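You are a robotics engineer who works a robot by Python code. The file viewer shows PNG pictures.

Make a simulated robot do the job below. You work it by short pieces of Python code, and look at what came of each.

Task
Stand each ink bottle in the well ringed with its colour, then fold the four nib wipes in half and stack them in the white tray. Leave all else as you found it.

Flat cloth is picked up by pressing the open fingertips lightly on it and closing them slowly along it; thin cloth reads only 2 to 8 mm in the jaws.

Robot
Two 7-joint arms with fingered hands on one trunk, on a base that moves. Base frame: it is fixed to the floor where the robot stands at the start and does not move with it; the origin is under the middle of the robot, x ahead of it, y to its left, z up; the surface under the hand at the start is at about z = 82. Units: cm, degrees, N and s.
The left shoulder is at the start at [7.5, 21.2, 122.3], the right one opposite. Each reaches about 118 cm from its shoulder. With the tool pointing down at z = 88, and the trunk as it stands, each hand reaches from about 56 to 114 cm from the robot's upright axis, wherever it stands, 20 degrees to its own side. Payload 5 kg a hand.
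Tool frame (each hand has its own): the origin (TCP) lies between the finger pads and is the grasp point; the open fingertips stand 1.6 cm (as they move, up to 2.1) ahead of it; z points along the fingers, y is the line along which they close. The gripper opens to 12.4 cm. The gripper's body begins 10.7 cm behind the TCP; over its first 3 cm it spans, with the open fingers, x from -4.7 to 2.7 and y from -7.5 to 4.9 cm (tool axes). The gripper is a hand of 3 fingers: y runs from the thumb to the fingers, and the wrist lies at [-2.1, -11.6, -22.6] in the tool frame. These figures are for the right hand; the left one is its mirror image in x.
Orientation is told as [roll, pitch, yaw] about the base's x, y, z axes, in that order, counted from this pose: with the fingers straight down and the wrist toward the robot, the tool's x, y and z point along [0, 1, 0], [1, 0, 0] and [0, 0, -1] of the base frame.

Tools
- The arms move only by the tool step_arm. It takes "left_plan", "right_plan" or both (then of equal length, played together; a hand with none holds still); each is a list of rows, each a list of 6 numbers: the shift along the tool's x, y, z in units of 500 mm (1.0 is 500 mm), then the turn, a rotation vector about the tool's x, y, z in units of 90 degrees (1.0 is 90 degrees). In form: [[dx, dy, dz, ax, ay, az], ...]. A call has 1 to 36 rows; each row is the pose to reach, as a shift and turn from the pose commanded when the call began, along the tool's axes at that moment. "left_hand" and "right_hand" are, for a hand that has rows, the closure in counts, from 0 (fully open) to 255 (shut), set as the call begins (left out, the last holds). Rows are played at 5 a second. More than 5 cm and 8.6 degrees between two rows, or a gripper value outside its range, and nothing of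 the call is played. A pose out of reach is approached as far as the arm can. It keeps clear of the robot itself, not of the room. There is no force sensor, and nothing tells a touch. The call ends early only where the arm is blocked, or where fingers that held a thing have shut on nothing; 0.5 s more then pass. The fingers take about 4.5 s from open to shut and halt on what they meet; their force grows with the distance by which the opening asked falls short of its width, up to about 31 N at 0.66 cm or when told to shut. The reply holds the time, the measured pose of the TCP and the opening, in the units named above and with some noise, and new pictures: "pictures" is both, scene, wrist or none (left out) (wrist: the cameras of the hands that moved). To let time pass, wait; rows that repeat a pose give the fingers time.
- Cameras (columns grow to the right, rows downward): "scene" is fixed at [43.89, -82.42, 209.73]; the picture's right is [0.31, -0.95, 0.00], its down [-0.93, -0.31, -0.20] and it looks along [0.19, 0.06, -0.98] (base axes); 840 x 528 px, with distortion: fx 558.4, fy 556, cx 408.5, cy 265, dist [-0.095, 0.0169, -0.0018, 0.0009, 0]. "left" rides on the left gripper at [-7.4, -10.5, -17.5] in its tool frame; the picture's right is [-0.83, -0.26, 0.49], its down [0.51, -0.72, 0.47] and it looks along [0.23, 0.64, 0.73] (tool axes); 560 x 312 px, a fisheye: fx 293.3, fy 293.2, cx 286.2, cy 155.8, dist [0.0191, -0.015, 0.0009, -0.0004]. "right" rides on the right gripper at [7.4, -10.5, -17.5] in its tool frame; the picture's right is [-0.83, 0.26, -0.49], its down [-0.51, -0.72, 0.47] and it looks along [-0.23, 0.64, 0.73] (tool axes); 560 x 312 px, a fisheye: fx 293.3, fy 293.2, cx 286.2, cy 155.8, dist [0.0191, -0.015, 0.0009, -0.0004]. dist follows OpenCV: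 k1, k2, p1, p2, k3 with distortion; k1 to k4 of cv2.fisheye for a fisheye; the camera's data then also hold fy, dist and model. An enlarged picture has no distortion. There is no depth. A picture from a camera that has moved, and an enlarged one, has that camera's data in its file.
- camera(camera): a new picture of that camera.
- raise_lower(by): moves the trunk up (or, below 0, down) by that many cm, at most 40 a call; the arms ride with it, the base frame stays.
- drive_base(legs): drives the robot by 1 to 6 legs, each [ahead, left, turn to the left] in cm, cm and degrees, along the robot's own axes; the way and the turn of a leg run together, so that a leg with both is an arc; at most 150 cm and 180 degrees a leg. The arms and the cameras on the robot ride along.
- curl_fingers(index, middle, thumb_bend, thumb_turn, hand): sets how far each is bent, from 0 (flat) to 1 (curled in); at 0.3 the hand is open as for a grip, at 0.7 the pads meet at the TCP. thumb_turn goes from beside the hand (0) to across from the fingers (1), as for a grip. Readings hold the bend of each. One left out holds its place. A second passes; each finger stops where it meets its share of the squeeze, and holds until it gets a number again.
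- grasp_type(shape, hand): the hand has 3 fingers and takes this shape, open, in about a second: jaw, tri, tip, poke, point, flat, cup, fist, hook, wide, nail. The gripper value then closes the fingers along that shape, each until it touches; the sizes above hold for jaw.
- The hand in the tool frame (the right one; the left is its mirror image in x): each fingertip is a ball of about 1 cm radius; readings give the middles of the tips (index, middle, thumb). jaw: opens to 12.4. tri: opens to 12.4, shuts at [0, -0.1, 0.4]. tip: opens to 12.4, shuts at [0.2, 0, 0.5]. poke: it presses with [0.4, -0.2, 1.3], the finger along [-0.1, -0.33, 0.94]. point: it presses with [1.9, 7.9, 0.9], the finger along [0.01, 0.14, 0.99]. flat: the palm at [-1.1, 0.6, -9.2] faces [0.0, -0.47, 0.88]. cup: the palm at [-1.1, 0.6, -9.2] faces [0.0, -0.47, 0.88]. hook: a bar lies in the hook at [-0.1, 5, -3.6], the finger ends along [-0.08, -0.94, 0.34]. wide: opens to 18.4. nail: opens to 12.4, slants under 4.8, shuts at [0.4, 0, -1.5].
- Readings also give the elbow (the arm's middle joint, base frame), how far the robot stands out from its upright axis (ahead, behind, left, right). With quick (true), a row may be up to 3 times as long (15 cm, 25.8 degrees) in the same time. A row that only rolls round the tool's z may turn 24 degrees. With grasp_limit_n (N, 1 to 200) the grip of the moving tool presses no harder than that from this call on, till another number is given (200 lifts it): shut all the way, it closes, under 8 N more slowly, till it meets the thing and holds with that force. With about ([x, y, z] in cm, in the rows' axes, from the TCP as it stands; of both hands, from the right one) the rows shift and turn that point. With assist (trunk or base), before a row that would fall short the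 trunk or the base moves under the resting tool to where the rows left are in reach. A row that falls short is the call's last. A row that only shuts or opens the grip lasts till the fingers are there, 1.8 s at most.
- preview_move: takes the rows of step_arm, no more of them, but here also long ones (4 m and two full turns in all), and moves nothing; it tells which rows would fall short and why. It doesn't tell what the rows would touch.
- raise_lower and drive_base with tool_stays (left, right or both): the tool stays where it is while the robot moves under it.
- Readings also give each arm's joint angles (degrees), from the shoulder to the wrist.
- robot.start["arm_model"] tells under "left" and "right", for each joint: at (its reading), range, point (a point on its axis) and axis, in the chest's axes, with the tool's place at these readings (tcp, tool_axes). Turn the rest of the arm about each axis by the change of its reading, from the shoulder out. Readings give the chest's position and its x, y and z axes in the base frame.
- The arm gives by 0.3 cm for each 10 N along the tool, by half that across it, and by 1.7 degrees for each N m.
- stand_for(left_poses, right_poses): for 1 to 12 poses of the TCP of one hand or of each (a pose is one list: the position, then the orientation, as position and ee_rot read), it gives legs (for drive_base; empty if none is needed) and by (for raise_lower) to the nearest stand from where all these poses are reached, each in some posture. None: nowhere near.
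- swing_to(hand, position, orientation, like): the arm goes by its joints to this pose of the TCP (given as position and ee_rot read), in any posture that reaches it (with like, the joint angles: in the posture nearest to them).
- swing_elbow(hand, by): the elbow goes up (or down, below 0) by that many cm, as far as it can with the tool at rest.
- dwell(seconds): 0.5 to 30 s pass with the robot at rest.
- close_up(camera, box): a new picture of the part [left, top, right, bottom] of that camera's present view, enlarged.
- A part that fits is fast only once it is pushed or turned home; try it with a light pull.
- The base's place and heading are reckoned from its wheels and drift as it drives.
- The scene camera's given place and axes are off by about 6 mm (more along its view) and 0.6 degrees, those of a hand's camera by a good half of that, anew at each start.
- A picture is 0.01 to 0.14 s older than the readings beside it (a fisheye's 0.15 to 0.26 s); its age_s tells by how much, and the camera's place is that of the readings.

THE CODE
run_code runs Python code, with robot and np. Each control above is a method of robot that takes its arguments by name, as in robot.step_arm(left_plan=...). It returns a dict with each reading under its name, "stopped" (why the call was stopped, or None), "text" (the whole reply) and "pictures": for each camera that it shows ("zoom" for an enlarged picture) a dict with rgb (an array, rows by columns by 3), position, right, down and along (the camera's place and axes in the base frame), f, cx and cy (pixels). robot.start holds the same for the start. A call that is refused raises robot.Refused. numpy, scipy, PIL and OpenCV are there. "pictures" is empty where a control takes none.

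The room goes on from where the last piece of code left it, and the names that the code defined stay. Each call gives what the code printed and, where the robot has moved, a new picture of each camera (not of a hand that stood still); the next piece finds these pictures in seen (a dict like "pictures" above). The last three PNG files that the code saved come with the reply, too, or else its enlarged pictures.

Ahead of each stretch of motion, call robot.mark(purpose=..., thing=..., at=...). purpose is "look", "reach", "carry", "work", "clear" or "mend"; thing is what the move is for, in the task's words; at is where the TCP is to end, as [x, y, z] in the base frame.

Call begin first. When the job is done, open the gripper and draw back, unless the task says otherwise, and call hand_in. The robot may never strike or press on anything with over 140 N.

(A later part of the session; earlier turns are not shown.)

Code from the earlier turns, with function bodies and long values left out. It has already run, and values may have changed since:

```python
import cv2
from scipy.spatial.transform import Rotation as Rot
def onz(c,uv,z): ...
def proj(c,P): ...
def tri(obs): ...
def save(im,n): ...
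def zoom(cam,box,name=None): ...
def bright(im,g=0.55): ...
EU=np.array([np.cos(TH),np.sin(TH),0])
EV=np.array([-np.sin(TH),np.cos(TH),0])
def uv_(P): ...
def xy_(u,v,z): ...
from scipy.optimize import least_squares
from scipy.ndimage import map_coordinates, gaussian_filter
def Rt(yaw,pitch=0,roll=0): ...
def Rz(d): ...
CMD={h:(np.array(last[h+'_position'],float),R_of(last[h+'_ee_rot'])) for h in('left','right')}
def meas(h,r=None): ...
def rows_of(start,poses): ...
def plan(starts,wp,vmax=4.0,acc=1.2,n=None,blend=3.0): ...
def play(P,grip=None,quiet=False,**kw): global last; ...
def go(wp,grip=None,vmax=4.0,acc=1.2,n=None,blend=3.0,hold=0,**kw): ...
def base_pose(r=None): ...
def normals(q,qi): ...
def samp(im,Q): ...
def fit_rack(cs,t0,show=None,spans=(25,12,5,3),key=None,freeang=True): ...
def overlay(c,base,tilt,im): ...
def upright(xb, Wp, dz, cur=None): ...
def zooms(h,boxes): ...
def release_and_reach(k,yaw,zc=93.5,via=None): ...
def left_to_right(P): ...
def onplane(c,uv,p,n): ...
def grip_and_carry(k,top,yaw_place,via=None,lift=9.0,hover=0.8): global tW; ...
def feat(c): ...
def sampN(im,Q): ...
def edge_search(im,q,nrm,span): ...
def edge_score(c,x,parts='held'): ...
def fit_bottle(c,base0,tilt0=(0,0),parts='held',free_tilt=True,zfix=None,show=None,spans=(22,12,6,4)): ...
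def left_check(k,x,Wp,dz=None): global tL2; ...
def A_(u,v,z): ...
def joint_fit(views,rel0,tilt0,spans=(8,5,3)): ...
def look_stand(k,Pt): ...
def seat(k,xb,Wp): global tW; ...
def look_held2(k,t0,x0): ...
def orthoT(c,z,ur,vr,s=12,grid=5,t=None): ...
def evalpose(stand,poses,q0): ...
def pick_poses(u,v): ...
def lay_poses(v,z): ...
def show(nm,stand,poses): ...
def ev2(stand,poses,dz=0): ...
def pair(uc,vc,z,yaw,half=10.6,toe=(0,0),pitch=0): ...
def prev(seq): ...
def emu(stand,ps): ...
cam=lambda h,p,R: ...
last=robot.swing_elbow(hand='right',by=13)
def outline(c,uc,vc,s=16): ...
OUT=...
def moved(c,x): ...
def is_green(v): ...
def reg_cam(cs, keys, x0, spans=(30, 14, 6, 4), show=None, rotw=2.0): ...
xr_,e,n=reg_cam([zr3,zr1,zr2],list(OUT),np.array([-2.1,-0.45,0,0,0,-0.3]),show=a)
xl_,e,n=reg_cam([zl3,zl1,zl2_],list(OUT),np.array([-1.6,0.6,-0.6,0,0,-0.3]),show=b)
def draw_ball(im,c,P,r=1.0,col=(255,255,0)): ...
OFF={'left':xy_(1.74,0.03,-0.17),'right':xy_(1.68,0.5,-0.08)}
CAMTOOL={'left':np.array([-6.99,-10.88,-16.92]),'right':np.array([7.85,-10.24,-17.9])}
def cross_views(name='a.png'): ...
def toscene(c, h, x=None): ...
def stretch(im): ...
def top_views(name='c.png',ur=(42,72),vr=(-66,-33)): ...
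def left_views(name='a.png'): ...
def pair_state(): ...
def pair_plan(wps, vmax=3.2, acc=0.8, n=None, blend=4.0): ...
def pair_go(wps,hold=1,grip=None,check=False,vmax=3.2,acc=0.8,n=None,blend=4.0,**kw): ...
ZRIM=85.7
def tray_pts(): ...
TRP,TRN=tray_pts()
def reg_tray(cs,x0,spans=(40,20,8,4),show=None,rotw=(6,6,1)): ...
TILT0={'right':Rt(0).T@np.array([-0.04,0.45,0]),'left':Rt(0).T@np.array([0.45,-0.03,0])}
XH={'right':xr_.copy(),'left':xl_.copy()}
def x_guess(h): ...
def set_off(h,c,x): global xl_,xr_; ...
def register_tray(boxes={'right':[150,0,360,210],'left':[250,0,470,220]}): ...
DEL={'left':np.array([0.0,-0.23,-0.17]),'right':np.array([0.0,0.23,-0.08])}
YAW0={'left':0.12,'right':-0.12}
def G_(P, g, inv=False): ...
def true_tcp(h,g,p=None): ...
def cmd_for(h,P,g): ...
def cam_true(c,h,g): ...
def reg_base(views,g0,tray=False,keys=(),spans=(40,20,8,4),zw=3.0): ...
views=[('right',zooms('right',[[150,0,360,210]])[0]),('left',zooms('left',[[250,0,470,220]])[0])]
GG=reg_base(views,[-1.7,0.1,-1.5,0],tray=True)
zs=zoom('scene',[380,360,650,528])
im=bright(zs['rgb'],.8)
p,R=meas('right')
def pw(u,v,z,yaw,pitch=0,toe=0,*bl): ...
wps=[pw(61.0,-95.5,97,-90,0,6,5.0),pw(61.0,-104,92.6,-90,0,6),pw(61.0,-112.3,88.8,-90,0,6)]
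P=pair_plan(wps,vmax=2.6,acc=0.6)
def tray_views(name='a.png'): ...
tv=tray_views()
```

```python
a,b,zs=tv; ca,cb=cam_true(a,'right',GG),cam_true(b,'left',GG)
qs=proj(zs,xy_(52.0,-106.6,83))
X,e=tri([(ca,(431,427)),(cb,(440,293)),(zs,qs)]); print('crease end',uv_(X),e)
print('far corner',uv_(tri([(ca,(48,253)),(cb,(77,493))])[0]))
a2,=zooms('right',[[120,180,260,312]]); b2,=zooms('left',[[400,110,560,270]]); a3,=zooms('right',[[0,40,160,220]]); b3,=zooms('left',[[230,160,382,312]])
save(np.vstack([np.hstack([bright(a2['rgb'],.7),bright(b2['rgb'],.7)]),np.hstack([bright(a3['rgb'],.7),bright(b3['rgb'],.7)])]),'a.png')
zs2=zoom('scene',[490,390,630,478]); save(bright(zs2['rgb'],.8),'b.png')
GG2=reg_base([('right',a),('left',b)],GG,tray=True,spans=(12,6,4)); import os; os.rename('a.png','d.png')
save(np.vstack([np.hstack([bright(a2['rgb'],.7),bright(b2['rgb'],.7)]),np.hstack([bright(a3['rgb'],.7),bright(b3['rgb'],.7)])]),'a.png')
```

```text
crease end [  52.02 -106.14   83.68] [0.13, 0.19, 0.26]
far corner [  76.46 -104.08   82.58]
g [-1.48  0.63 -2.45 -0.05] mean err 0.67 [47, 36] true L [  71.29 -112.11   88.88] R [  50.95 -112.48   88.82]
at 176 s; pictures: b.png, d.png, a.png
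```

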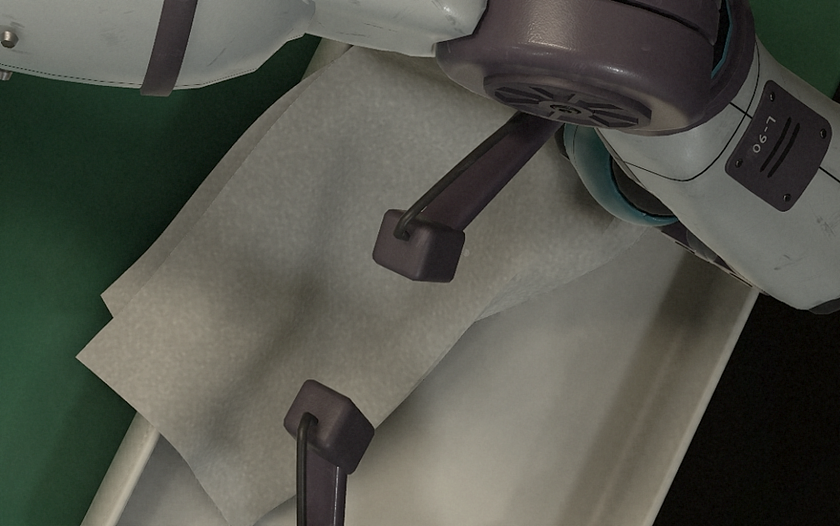

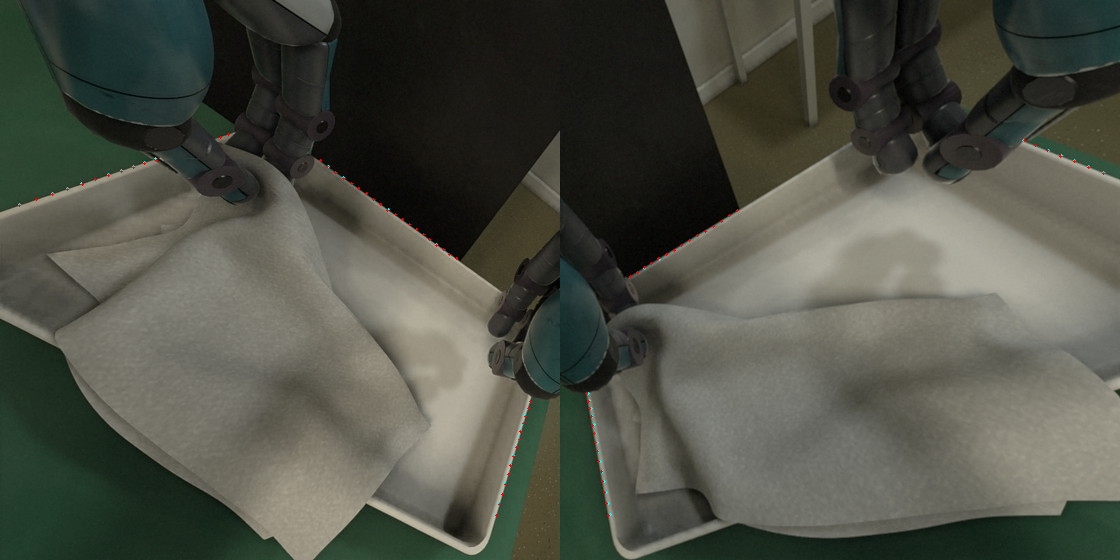

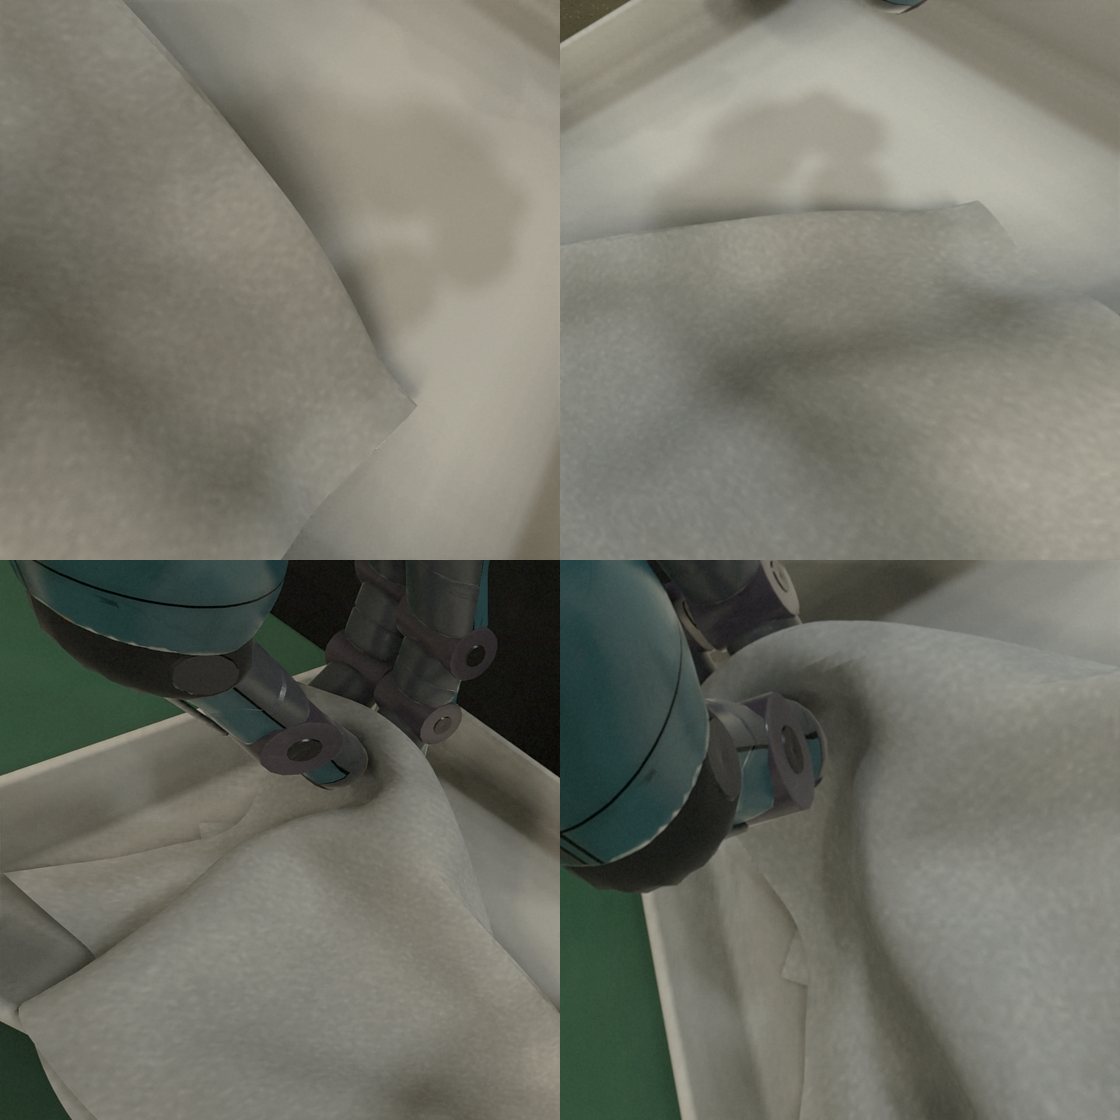

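```python
def tw(h,u,v,z,yaw=None,pitch=0,*bl):
    return (cmd_for(h,xy_(u,v,z),GG),CMD[h][1] if yaw is None else Rt(yaw-GG[2],pitch),*bl)
def tstat():
    for h in CMD: print(h,'true',uv_(true_tcp(h,GG)),'meas-cmd',meas(h)[0]-CMD[h][0])
camgap=lambda P:min(np.linalg.norm((a[0]+a[1]@CAMTOOL['left'])-(b[0]+b[1]@CAMTOOL['right'])) for a,b in zip(P.get('left',[CMD['left']]*99),P.get('right',[CMD['right']]*99)))
wp={'right':[tw('right',53.6,-107.4,88.0,-84,0,2.0),tw('right',54.3,-106.2,86.0,-84,0,1.0),tw('right',54.3,-106.2,84.35,-84)]}
P=plan(CMD,wp,n=10); print(camgap(P),robot.preview_move(right_plan=rows_of(CMD['right'],P['right']))['text'])
robot.mark(purpose='mend',thing='white nib wipe',at=P['right'][-1][0].tolist())
go(wp,n=10,hold=2); tstat()
def close_views(name='a.png'):
    a2,=zooms('right',[[170,150,332,312]]); b2,=zooms('left',[[400,90,560,290]])
    save(np.hstack([bright(a2['rgb'],.7),bright(b2['rgb'],.7)]),name)
tv=tray_views('b.png'); close_views()
```

```text
5.552874141121531 every row is in reach
right fingertips at the last pose, as now bent (base frame): [[38.2, -114.3, 83.7], [35.7, -113.8, 83.8], [37.4, -112.2, 84.0]]
right uv [  58.59 -103.85   84.29] rot [0.2, 0.0, -92.8] w 0.0 q [108.4, 12.8, -95.5, 82.9, 45.5, -91.4, 106.8] elb [  13.19 -106.26  114.  ] tips [[0.94, 0.69, 0.46], [-1.48, 0.3, 0.44], [-0.11, -0.52, 0.16]]
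t 179.1 stopped None base [-10.98, -45.75, -59.8] chest [-7.78, -50.72, 123.46]
left true [  71.14 -112.12   88.86] meas-cmd [0.   0.04 0.06]
right true [  54.28 -106.11   84.36] meas-cmd [-0.    0.09  0.01]
at 179 s; pictures: scene, right, b.png, c.png, a.png
```

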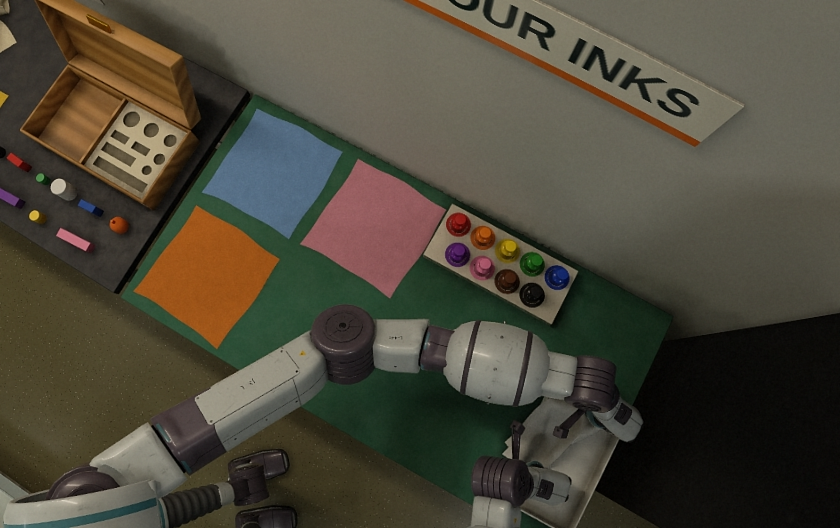

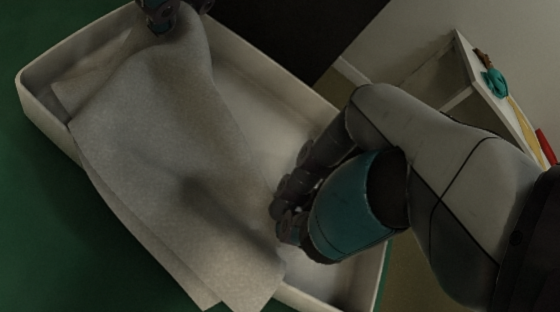

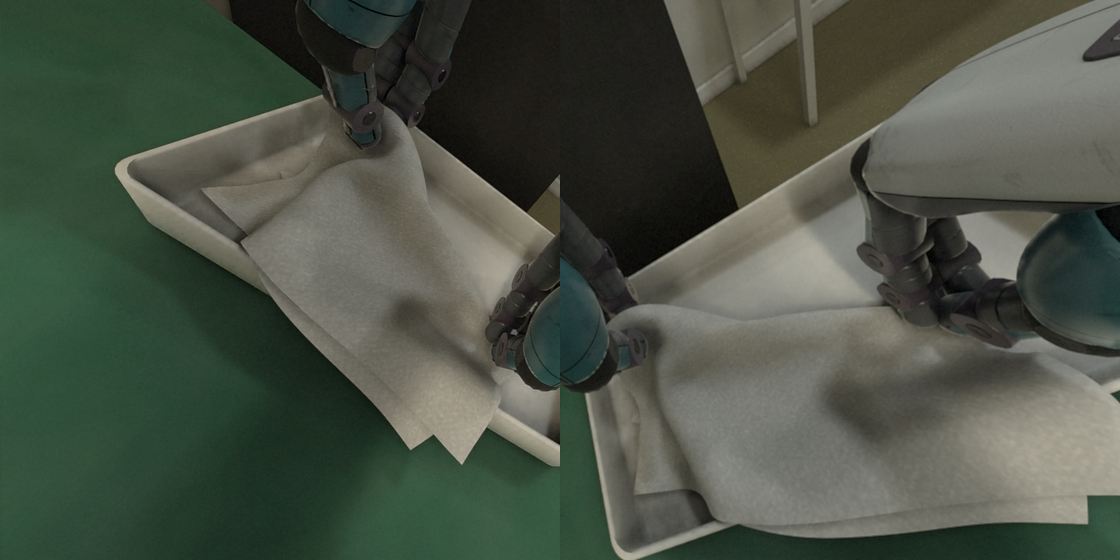

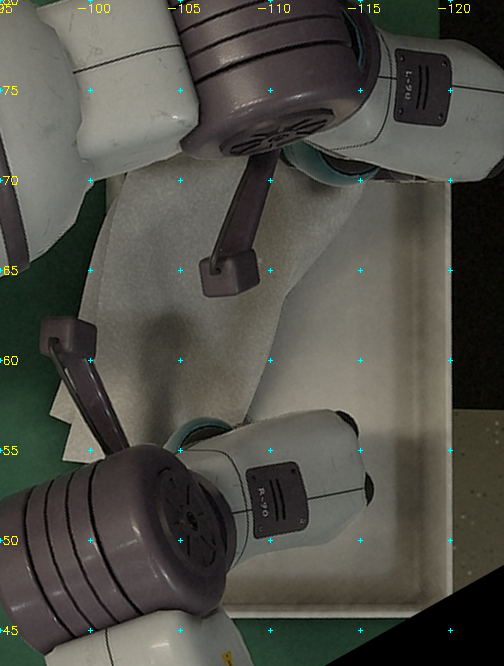

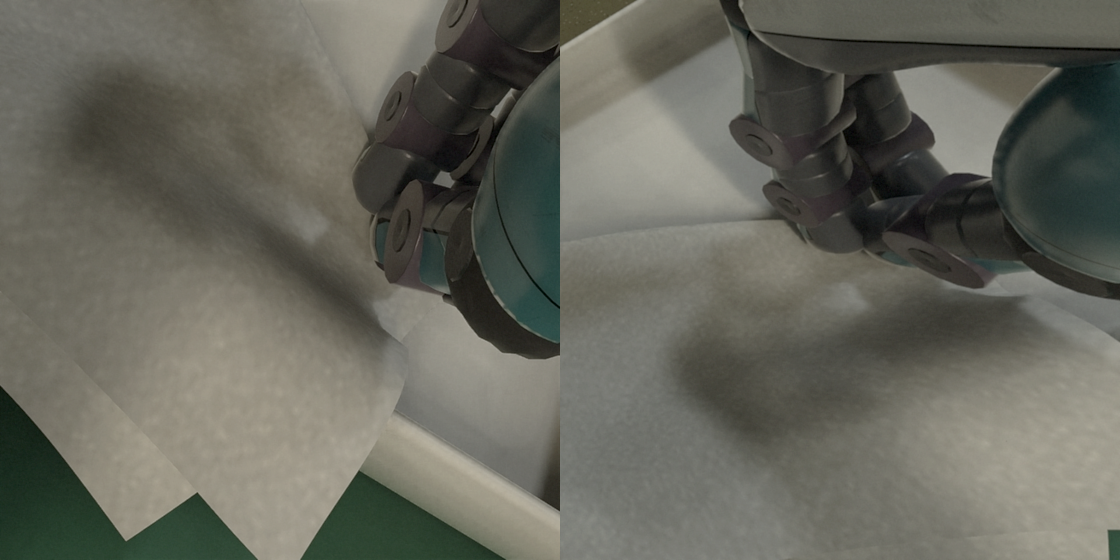

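```python
go({'right':[tw('right',54.3,-106.2,84.08)]},n=1,hold=1,quiet=True); tstat()
d=(meas('right')[0]-CMD['right'][0])[2]; zt=uv_(true_tcp('right',GG))[2]
if d>0.1:
    zc=zt-0.17
    wp={'right':[tw('right',52.6,-111.5,zc)],'left':[tw('left',71.4,-113.0,87.8)]}
    P=plan(CMD,wp,n=10); print(camgap(P)); robot.mark(purpose='mend',thing='white nib wipe',at=P['right'][-1][0].tolist())
    go(wp,n=10,hold=1); tstat()
tv=tray_views('b.png'); close_views()
```

```text
left true [  71.13 -112.11   88.88] meas-cmd [-0.01  0.05  0.08]
right true [  54.32 -106.13   84.18] meas-cmd [0.03 0.06 0.1 ]
5.804837250276414
right uv [  57.18 -109.19   84.08] rot [0.3, 0.0, -92.8] w 0.0 q [108.8, 16.2, -95.5, 81.1, 45.6, -87.7, 103.1] elb [  10.72 -107.76  114.3 ] tips [[0.94, 0.69, 0.46], [-1.51, 0.07, 0.41], [-0.11, -0.52, 0.16]]
left uv [  75.63 -110.18   87.76] rot [0.0, -0.2, -98.7] w 1.08 q [94.2, 25.3, -53.6, 57.0, 69.1, -62.2, -18.6] elb [ 60.08 -57.86 106.21] tips [[-0.83, 0.93, 0.24], [1.5, 1.08, 0.32], [-0.08, -0.9, 0.01]]
t 182.0 stopped None base [-10.98, -45.75, -59.8] chest [-7.77, -50.69, 123.38]
left true [  71.39 -112.9    87.92] meas-cmd [0.   0.1  0.12]
right true [  52.64 -111.39   84.15] meas-cmd [0.06 0.11 0.14]
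at 182 s; pictures: scene, right, left, b.png, c.png, a.png
```

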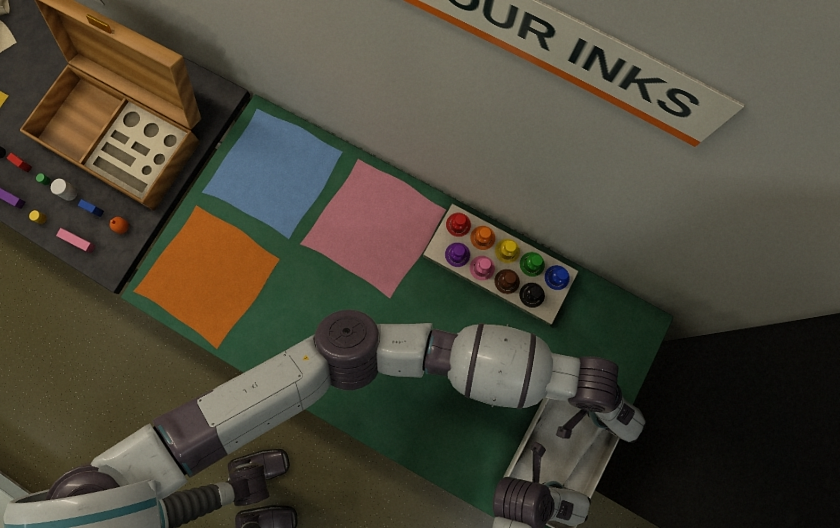

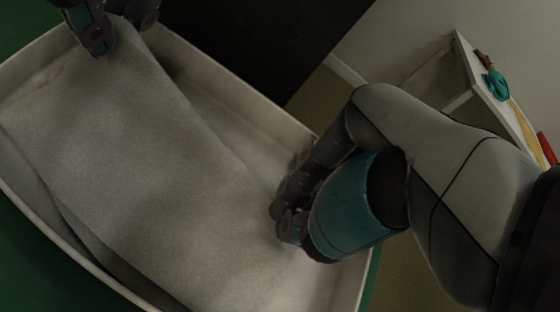

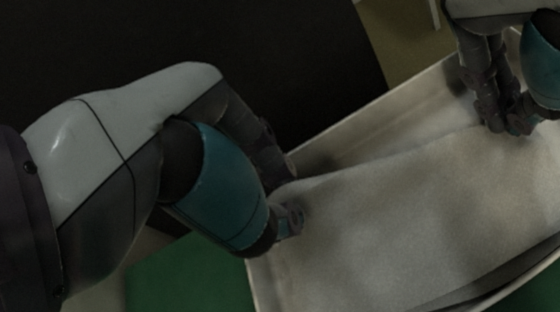

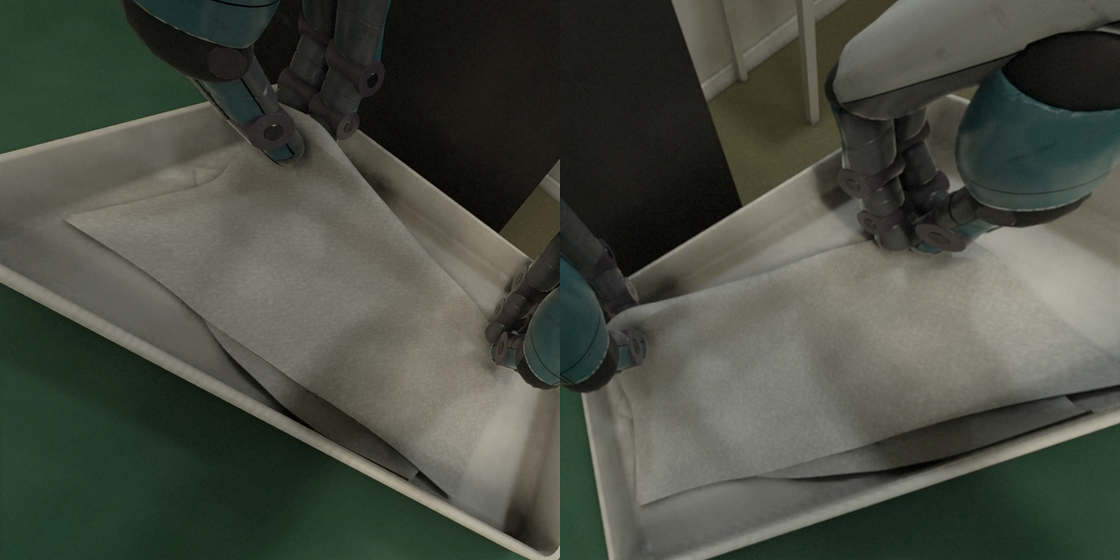

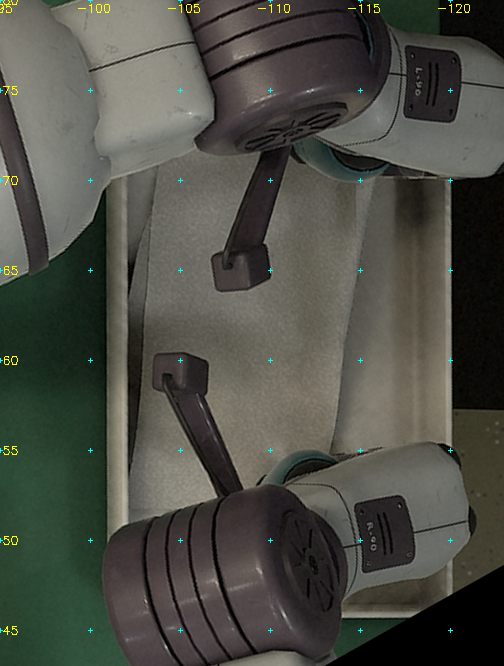

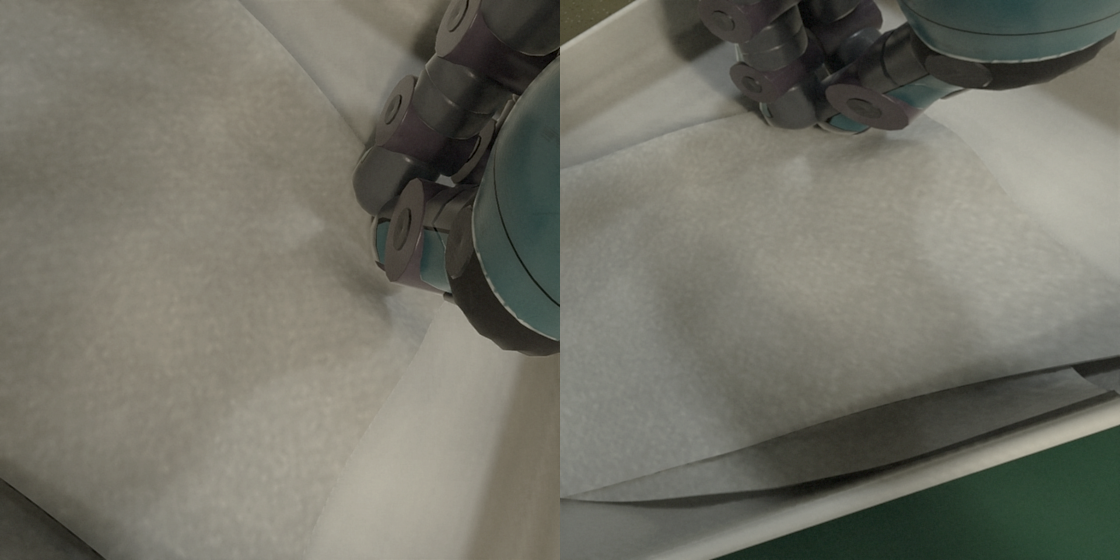

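```python
wp={'right':[tw('right',51.6,-114.5,zc)],'left':[tw('left',71.3,-114.0,85.0)]}
robot.mark(purpose='carry',thing='white nib wipe',at=wp['right'][0][0].tolist())
go(wp,n=8,hold=1); tstat()
tv=tray_views('b.png')
a2,=zooms('right',[[0,0,170,170]]); b2,=zooms('left',[[230,140,400,312]]); save(np.hstack([bright(a2['rgb'],.7),bright(b2['rgb'],.7)]),'a.png')
```

```text
right uv [  56.33 -112.13   84.09] rot [0.1, -0.2, -92.7] w 0.0 q [108.7, 17.9, -95.0, 80.0, 45.1, -86.1, 100.6] elb [   9.49 -108.52  114.29] tips [[0.94, 0.69, 0.46], [-1.51, 0.07, 0.41], [-0.11, -0.52, 0.16]]
left uv [  75.62 -111.19   84.89] rot [-0.1, -0.2, -98.7] w 1.08 q [93.4, 23.2, -53.5, 53.3, 68.7, -60.1, -20.7] elb [ 59.   -59.16 105.29] tips [[-0.83, 0.93, 0.24], [1.5, 1.08, 0.32], [-0.08, -0.9, 0.01]]
t 184.1 stopped None base [-10.98, -45.75, -59.8] chest [-7.75, -50.67, 123.39]
left true [  71.33 -113.91   85.05] meas-cmd [0.04 0.09 0.05]
right true [  51.66 -114.29   84.16] meas-cmd [0.1  0.2  0.15]
at 184 s; pictures: scene, right, left, b.png, c.png, a.png
```

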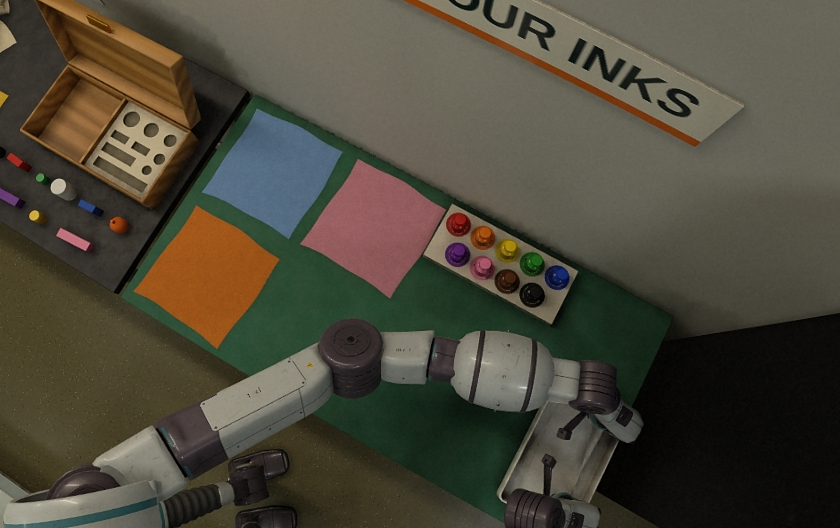

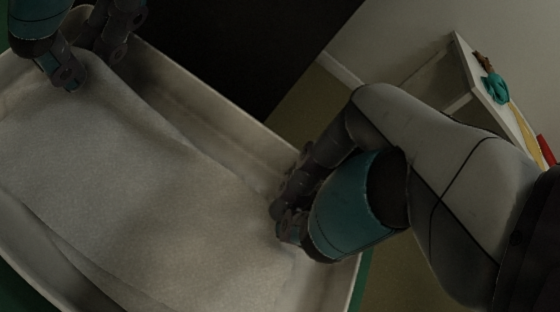

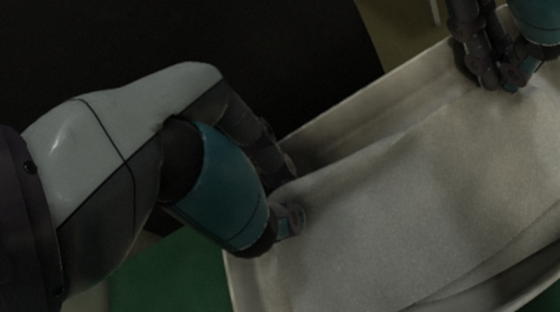

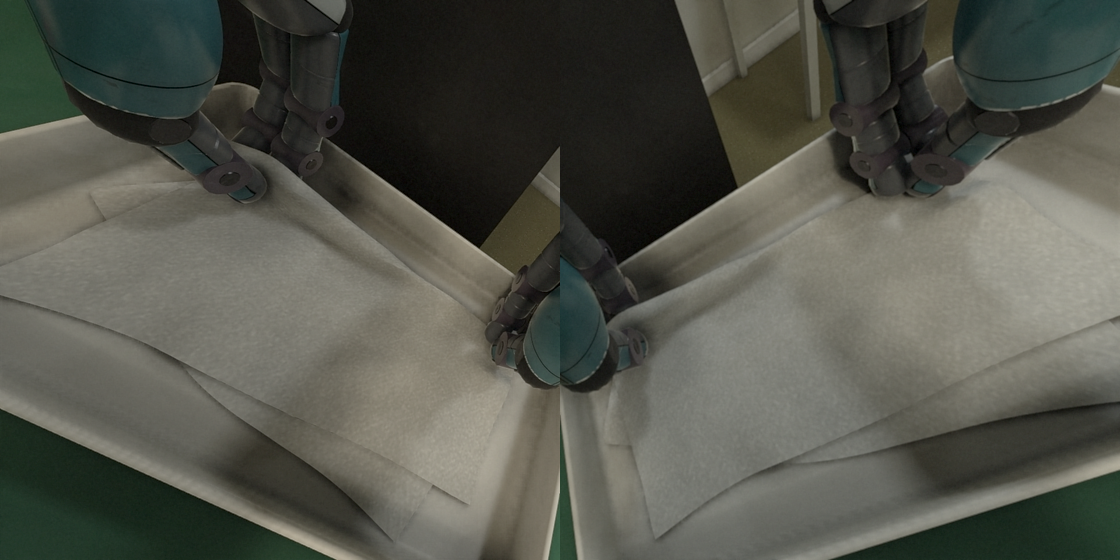

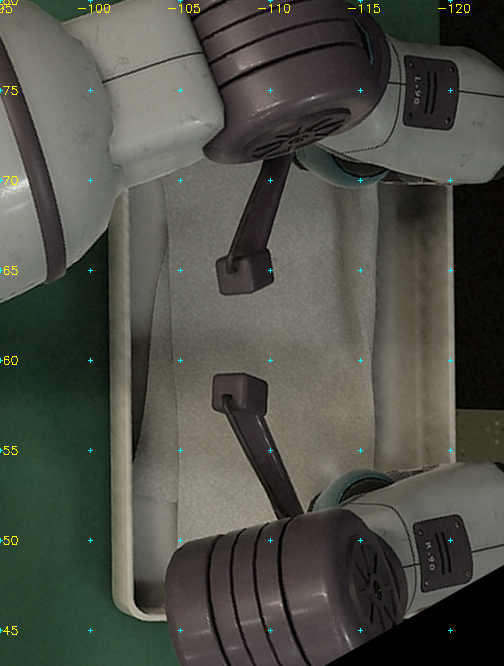

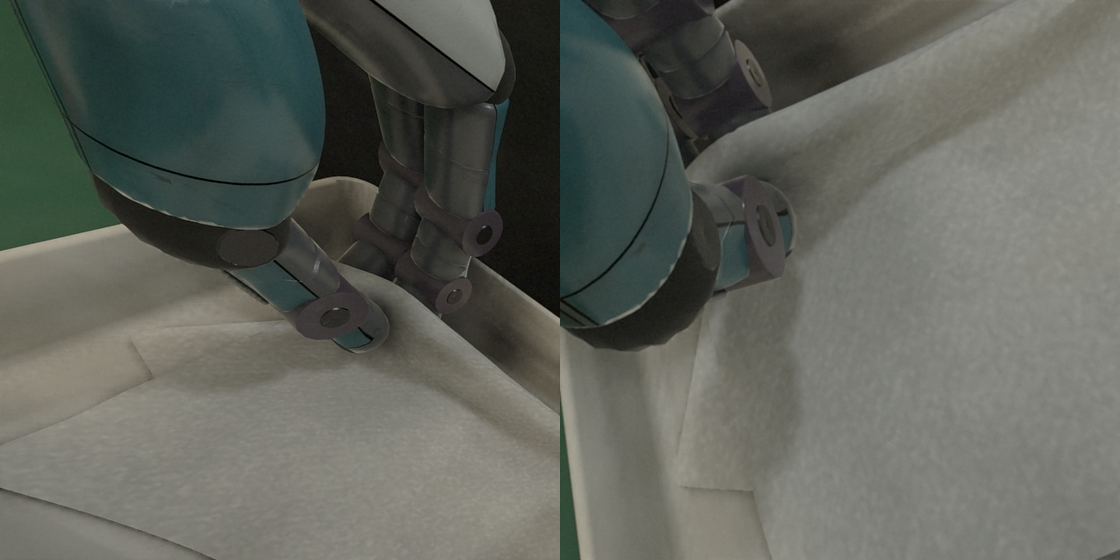

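```python
a,b,zs=tv; ca,cb=cam_true(a,'right',GG),cam_true(b,'left',GG)
print('far bottom corner',uv_(tri([(ca,(91,193)),(cb,(45,443))])[0]),'far top',uv_(onz(cb,(95,537),82.8)),'near bottom',uv_(onz(ca,(396,541),83.3)),'near top',uv_(onz(ca,(468,504),82.8)))
robot.mark(purpose='clear',thing='white nib wipe',at=tw('right',51.6,-113.5,91)[0].tolist())
Pl=[tw('left',71.3,v,z) for v,z in ((-114,85.0),(-114,85.0),(-113.9,85.1),(-113.8,85.4),(-113.8,85.9),(-113.9,86.6),(-114.2,87.6),(-114.5,89.0),(-114.5,90.3),(-114.3,91.3),(-114,91.8),(-114,91.8))]
Pr=[tw('right',51.4,v,z) for v,z in ((-114.4,84.1),(-114.3,84.4),(-114.2,84.8),(-114.2,85.3),(-114.1,85.9),(-114.0,86.6),(-114,87.6),(-114,89.0),(-114,90.3),(-114,91.3),(-114,91.8),(-114,91.8))]
play({'left':Pl,'right':Pr},grip={'left':195,'right':235}); tstat()
tv=tray_views('b.png')
```

```text
far bottom corner [  76.48 -108.89   81.81] far top [  74.03 -103.25   82.8 ] near bottom [  52.79 -102.03   83.3 ] near top [  49.62 -104.7    82.8 ]
left uv [  75.6  -111.25   91.7 ] rot [0.0, -0.2, -98.7] w 2.94 q [96.7, 24.2, -52.5, 56.4, 68.5, -65.0, -17.9] elb [ 60.14 -59.14 107.91] tips [[-0.84, 2.4, 0.5], [1.52, 2.48, 0.51], [-0.01, -2.6, 0.47]]
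right uv [  56.01 -111.79   91.76] rot [0.1, 0.0, -92.8] w 0.97 q [113.4, 19.2, -92.7, 83.5, 49.2, -90.7, 99.2] elb [   8.9  -109.34  118.3 ] tips [[0.86, 1.41, 0.44], [-1.48, 1.48, 0.5], [-0.02, -1.63, 0.35]]
t 187.0 stopped None base [-10.98, -45.75, -59.8] chest [-7.75, -50.74, 123.39]
left true [  71.31 -113.97   91.86] meas-cmd [0.01 0.03 0.06]
right true [  51.36 -113.93   91.83] meas-cmd [-0.03  0.08  0.03]
at 187 s; pictures: scene, right, left, b.png, c.png
```

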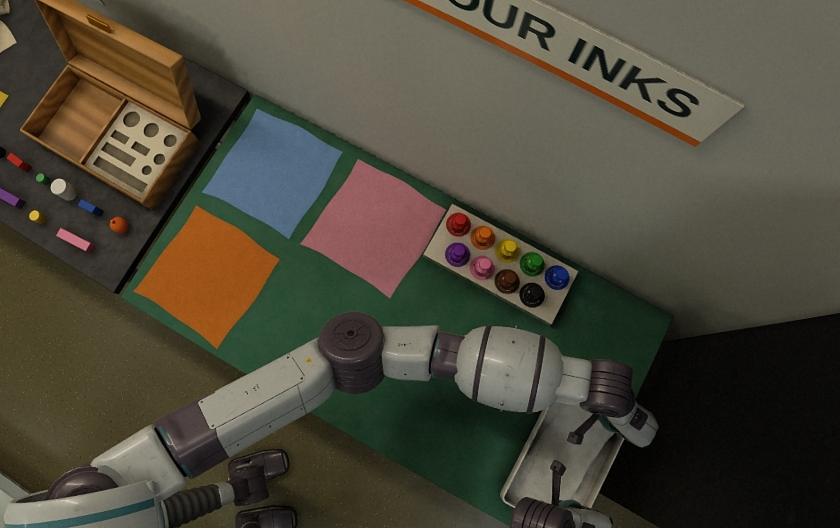

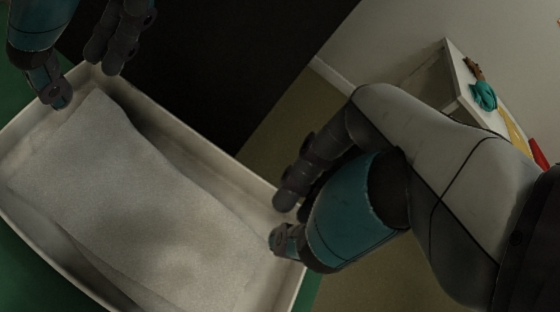

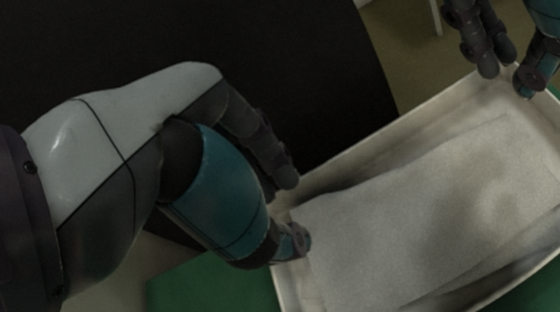

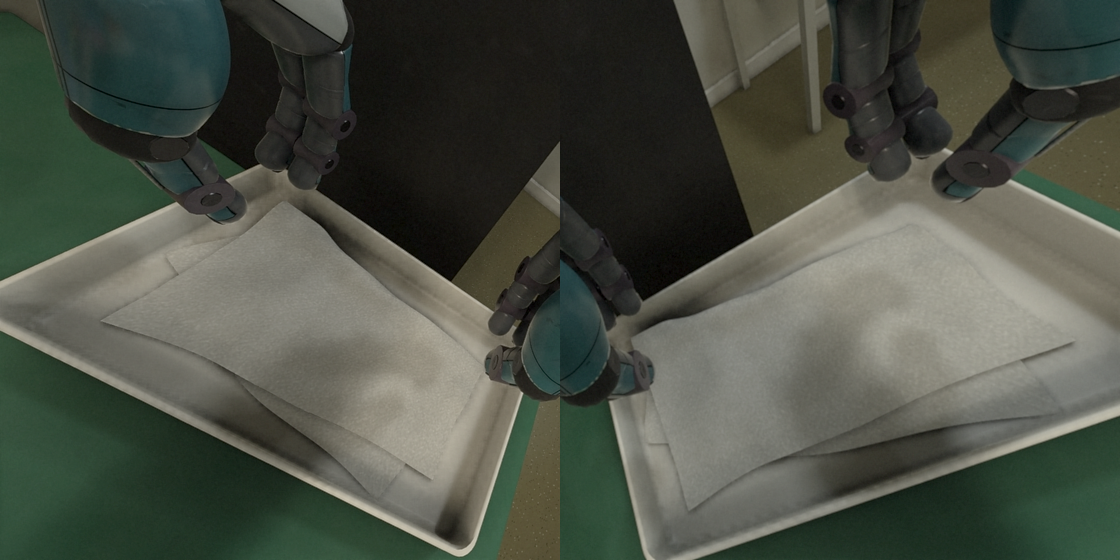

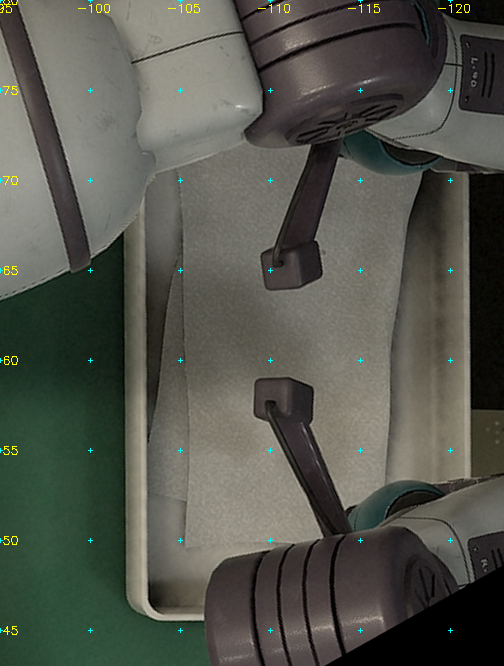

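```python
def tray_pts(sh=(0,0,0)):
    P=[];N=[]
    for u in np.arange(48,75.1,0.75): P+= [xy_(u,-101.08,82.0),xy_(u,-118.98,ZRIM)]; N+=[EV,-EV]
    for v in np.arange(-117,-102.9,0.6): P+=[xy_(77.0,v,ZRIM),xy_(46.02,v,ZRIM),xy_(46.02,v,82.0),xy_(77.0,v,82.0)]; N+=[EU,-EU,-EU,EU]
    c=xy_(61.5,-110,0); return (np.array(P)-c)@Rz(sh[2]).T+c+xy_(sh[0],sh[1],0),np.array(N)@Rz(sh[2]).T
def fit_tray_scene(sh0):
    c=zoom('scene',[470,350,660,528]); im=np.stack([gaussian_filter(c['rgb'][...,i]/255.,1.0) for i in range(3)],-1); sh=np.array(sh0,float)
    P,N=tray_pts(sh); facing=((c['position']-P)*N).sum(1)>0; sel=np.where(P[:,2]>84,~facing,facing)
    for sp in (16,6,3):
        P,N=tray_pts(sh); q=proj(c,P); n=proj(c,P+0.1*N)-q; n/=np.linalg.norm(n,axis=1,keepdims=True); ts=np.arange(-sp-6,sp+6.01,.25); idx=[];E=[]
        for i in np.where(sel&(q[:,1]<515))[0]:
            v=samp(im,q[i]+np.outer(ts,n[i])); g=-np.gradient(v[:,0]); out=is_green(v)|(v.max(1)<0.1); ins=(~out)&(v[:,0]>0.2); sc=np.zeros(len(ts)); sc[24:-24]=g[24:-24]*out[42:-6]*ins[12:-36]
            if sc.max()>0.004: idx.append(i);E.append(q[i]+ts[np.argmax(sc)]*n[i])
        s=least_squares(lambda x:((proj(c,tray_pts(x)[0][idx])-np.array(E))*n[idx]).sum(1),sh,loss='cauchy',f_scale=max(0.7,sp/8)); sh=s.x
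    print('tray shift',sh,len(idx),round(float(np.mean(abs(s.fun))),2)); return sh
TSH=fit_tray_scene([0,-0.9,0]); TRP,TRN=tray_pts(TSH)
a,b,zs=tv; GG=reg_base([('right',a),('left',b)],GG,tray=True,spans=(12,6,4))
a2,=zooms('right',[[0,55,150,205]]); b2,=zooms('left',[[250,180,382,312]]); a3,=zooms('right',[[150,190,290,312]]); b3,=zooms('left',[[420,90,560,260]])
save(np.vstack([np.hstack([bright(a2['rgb'],.8),bright(b2['rgb'],.8)]),np.hstack([bright(a3['rgb'],.8),bright(b3['rgb'],.8)])]),'a.png')
def boost(im):
    g=im.astype(float); return np.clip((g-35)*2.3,0,255).astype(np.uint8)
save(np.hstack([boost(orthoT(cam_true(a,'right',GG),82.8,(44,79),(-122,-99),s=20,grid=2)),boost(orthoT(cam_true(b,'left',GG),82.8,(44,79),(-122,-99),s=20,grid=2))]),'b.png')
```

```text
tray shift [-0.15 -1.05  0.36] 49 0.19
g [-1.14  0.91 -2.72  0.  ] mean err 1.13 [56, 43] true L [  71.35 -114.04   91.87] R [  51.4  -113.94   91.84]
at 187 s; pictures: a.png, b.png
```

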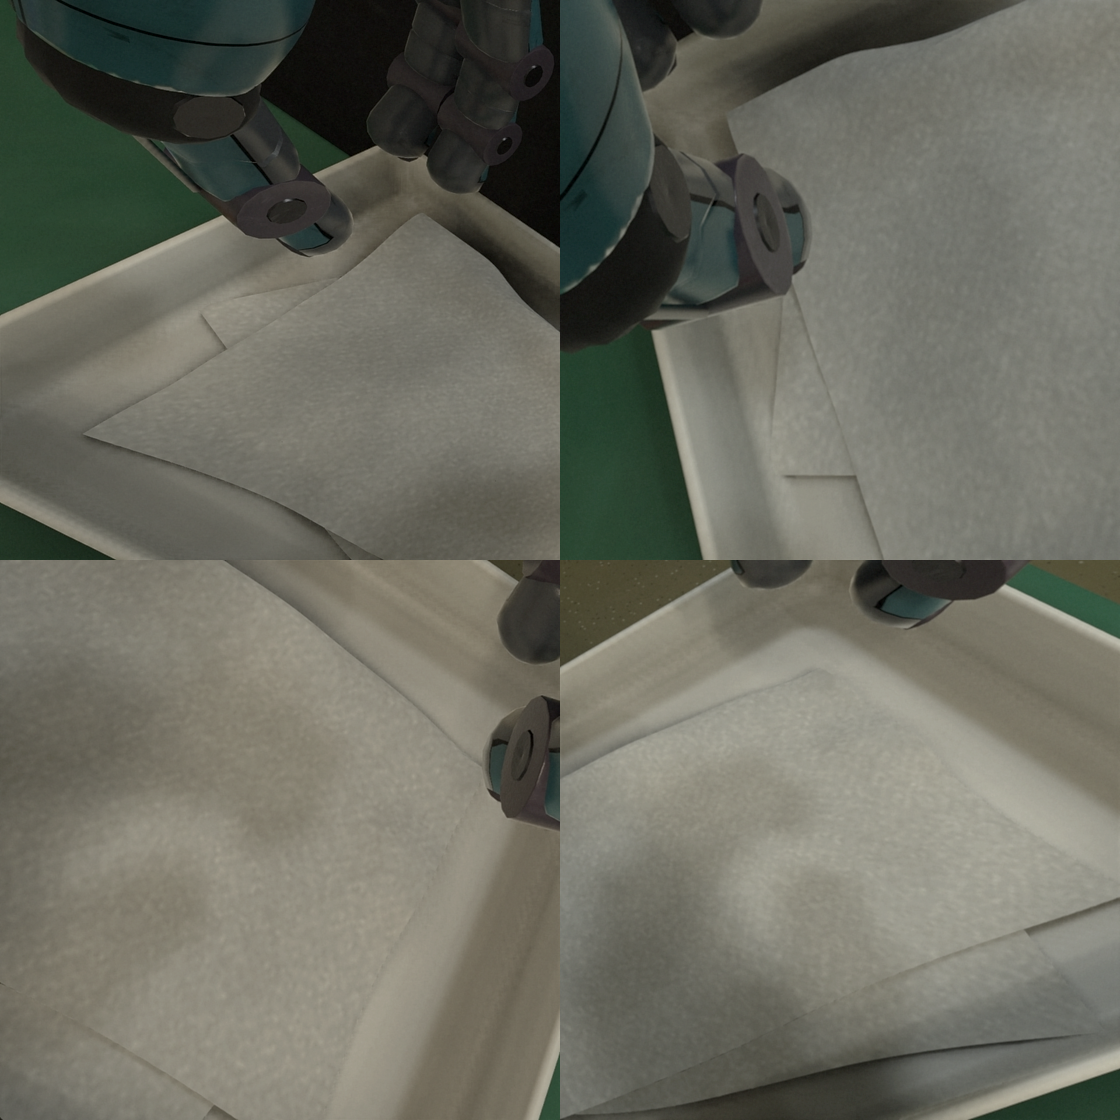

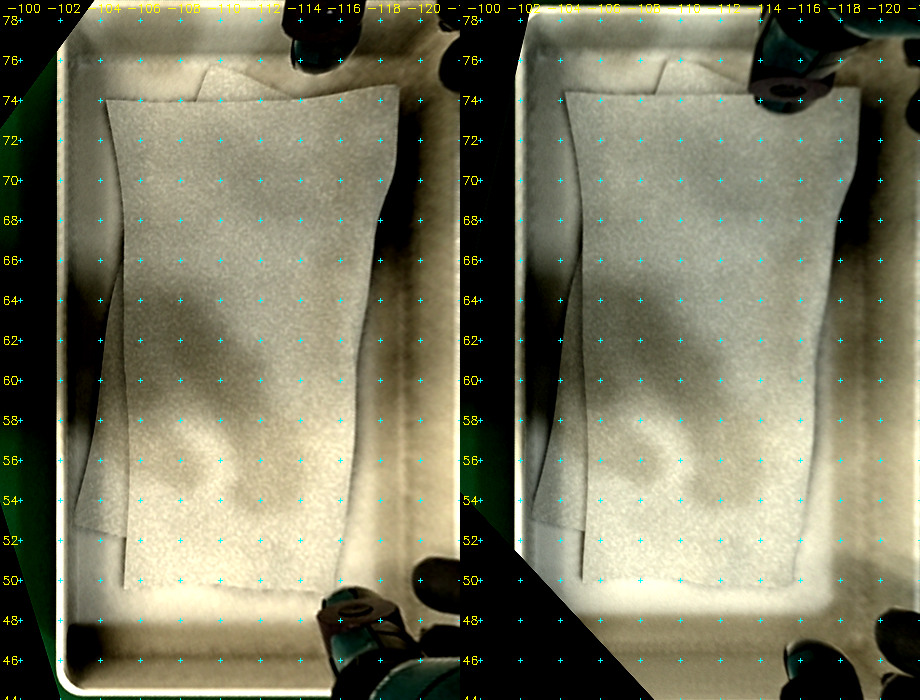

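```python
robot.mark(purpose='mend',thing='white nib wipe',at=tw('left',73.4,-107.2,84.2)[0].tolist())
last=robot.curl_fingers(hand='left',index=1.0,middle=0.535,thumb_bend=0.5); print(last['left_bend'],last['left_fingertips'],last['stopped'])
last=robot.curl_fingers(hand='left',thumb_bend=0.69); print(last['left_bend'],last['left_fingertips'],last['stopped'])
a2,=zooms('right',[[0,0,160,160]]); save(bright(a2['rgb'],.7),'a.png')
```

```text
[0.74, 0.53, 0.52, 1.0] [[-0.9, 0.12, -0.32], [1.59, 3.56, 0.48], [0.12, -4.11, 0.46]] None
[0.78, 0.53, 0.68, 1.0] [[-0.77, -1.24, -1.17], [1.59, 3.56, 0.48], [0.08, -2.29, 0.61]] None
at 189 s; pictures: scene, left, a.png
```

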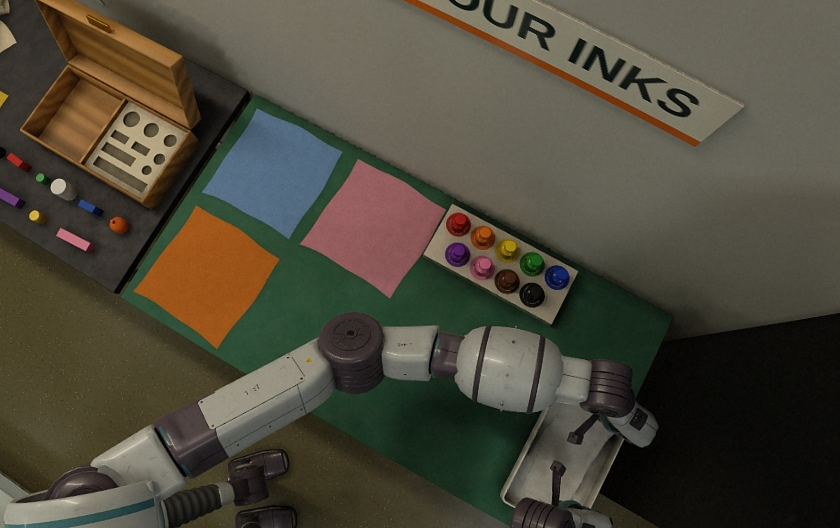

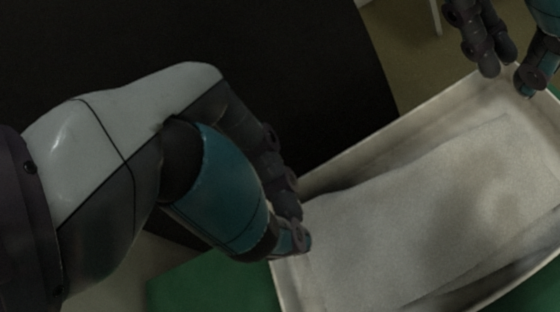

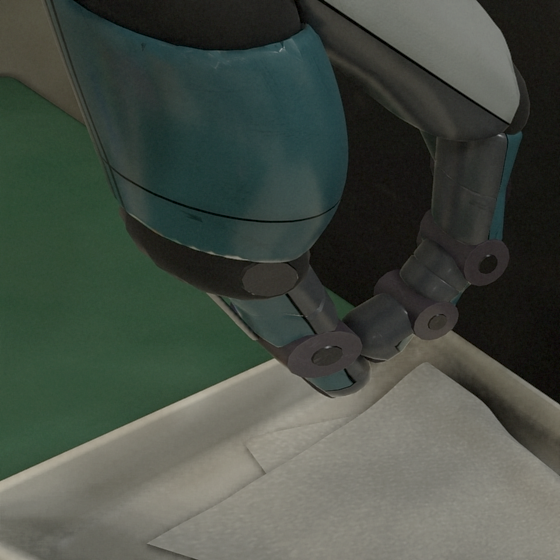

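```python
last=robot.curl_fingers(hand='left',middle=0.585); print(last['left_bend'],last['left_fingertips'],last['stopped'])
def pose_by_tip(h,i,P,yaw,pitch,r=1.0,roll=0):
    Rtrue=Rt(yaw,pitch,roll); tcp=np.array(P)+[0,0,r]-Rtrue@np.array(last[h+'_fingertips'][i]); return cmd_for(h,tcp,GG),Rt(yaw-GG[2],pitch,roll)
def tips_true(h,pose=None):
    p,R=pose or meas(h); return np.array([uv_(true_tcp(h,GG,p)+Rz(GG[2])@R@np.array(t))-[0,0,r] for t,r in zip(last[h+'_fingertips'],(1,1,1.15))])
t=np.array(last['left_fingertips']); pit=float(np.degrees(np.arctan2(t[2,2]+1.15-t[1,2]-1.0,t[1,1]-t[2,1])))+1.0; print('pitch',pit)
tg=pose_by_tip('left',1,xy_(74.95,-110.7,82.9),-92,pit); print(tips_true('left',tg))
wp={'left':[(tg[0]+[0,0,4.5],tg[1],3.0),tg]}; P=plan(CMD,wp,n=10); print(camgap(P))
robot.mark(purpose='mend',thing='white nib wipe',at=tg[0].tolist())
go(wp,n=10,hold=1); tstat(); print(tips_true('left'))
def far_views(name='a.png'):
    a2,=zooms('right',[[0,90,120,210]]); b2,=zooms('left',[[225,150,345,270]]); ia=bright(a2['rgb'],.7); ib=bright(b2['rgb'],.7)
    for c,im in ((cam_true(a2,'right',GG),ia),(cam_true(b2,'left',GG),ib)):
        for t in tips_true('left')[1:]: cv2.drawMarker(im,tuple(int(x) for x in proj(c,xy_(t[0],t[1],82.5))),(255,255,0),cv2.MARKER_CROSS,9,1)
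    save(np.hstack([ia,ib]),name)
far_views()
```

```text
[0.78, 0.58, 0.69, 1.0] [[-0.82, -1.14, -1.25], [1.55, 2.84, 0.43], [0.08, -2.29, 0.61]] None
pitch 4.680622173030452
[[  72.72 -106.79   84.9 ]
 [  74.95 -110.7    82.9 ]
 [  73.66 -105.52   82.99]]
6.036288532636204
left uv [  77.53 -104.93   84.46] rot [0.0, 4.5, -100.5] w 0.73 q [92.2, 28.5, -53.5, 58.1, 70.2, -65.6, -22.3] elb [ 60.86 -55.02 105.09] tips [[-0.82, -1.14, -1.25], [1.55, 2.84, 0.43], [0.08, -2.29, 0.61]]
t 192.6 stopped None base [-10.98, -45.75, -59.8] chest [-7.75, -50.73, 123.34]
left true [  73.58 -107.82   84.63] meas-cmd [0.09 0.02 0.07]
right true [  51.4  -113.93   91.86] meas-cmd [-0.03  0.09  0.05]
[[  72.8  -106.75   84.97]
 [  75.03 -110.67   82.98]
 [  73.74 -105.49   83.05]]
at 193 s; pictures: scene, left, a.png
```

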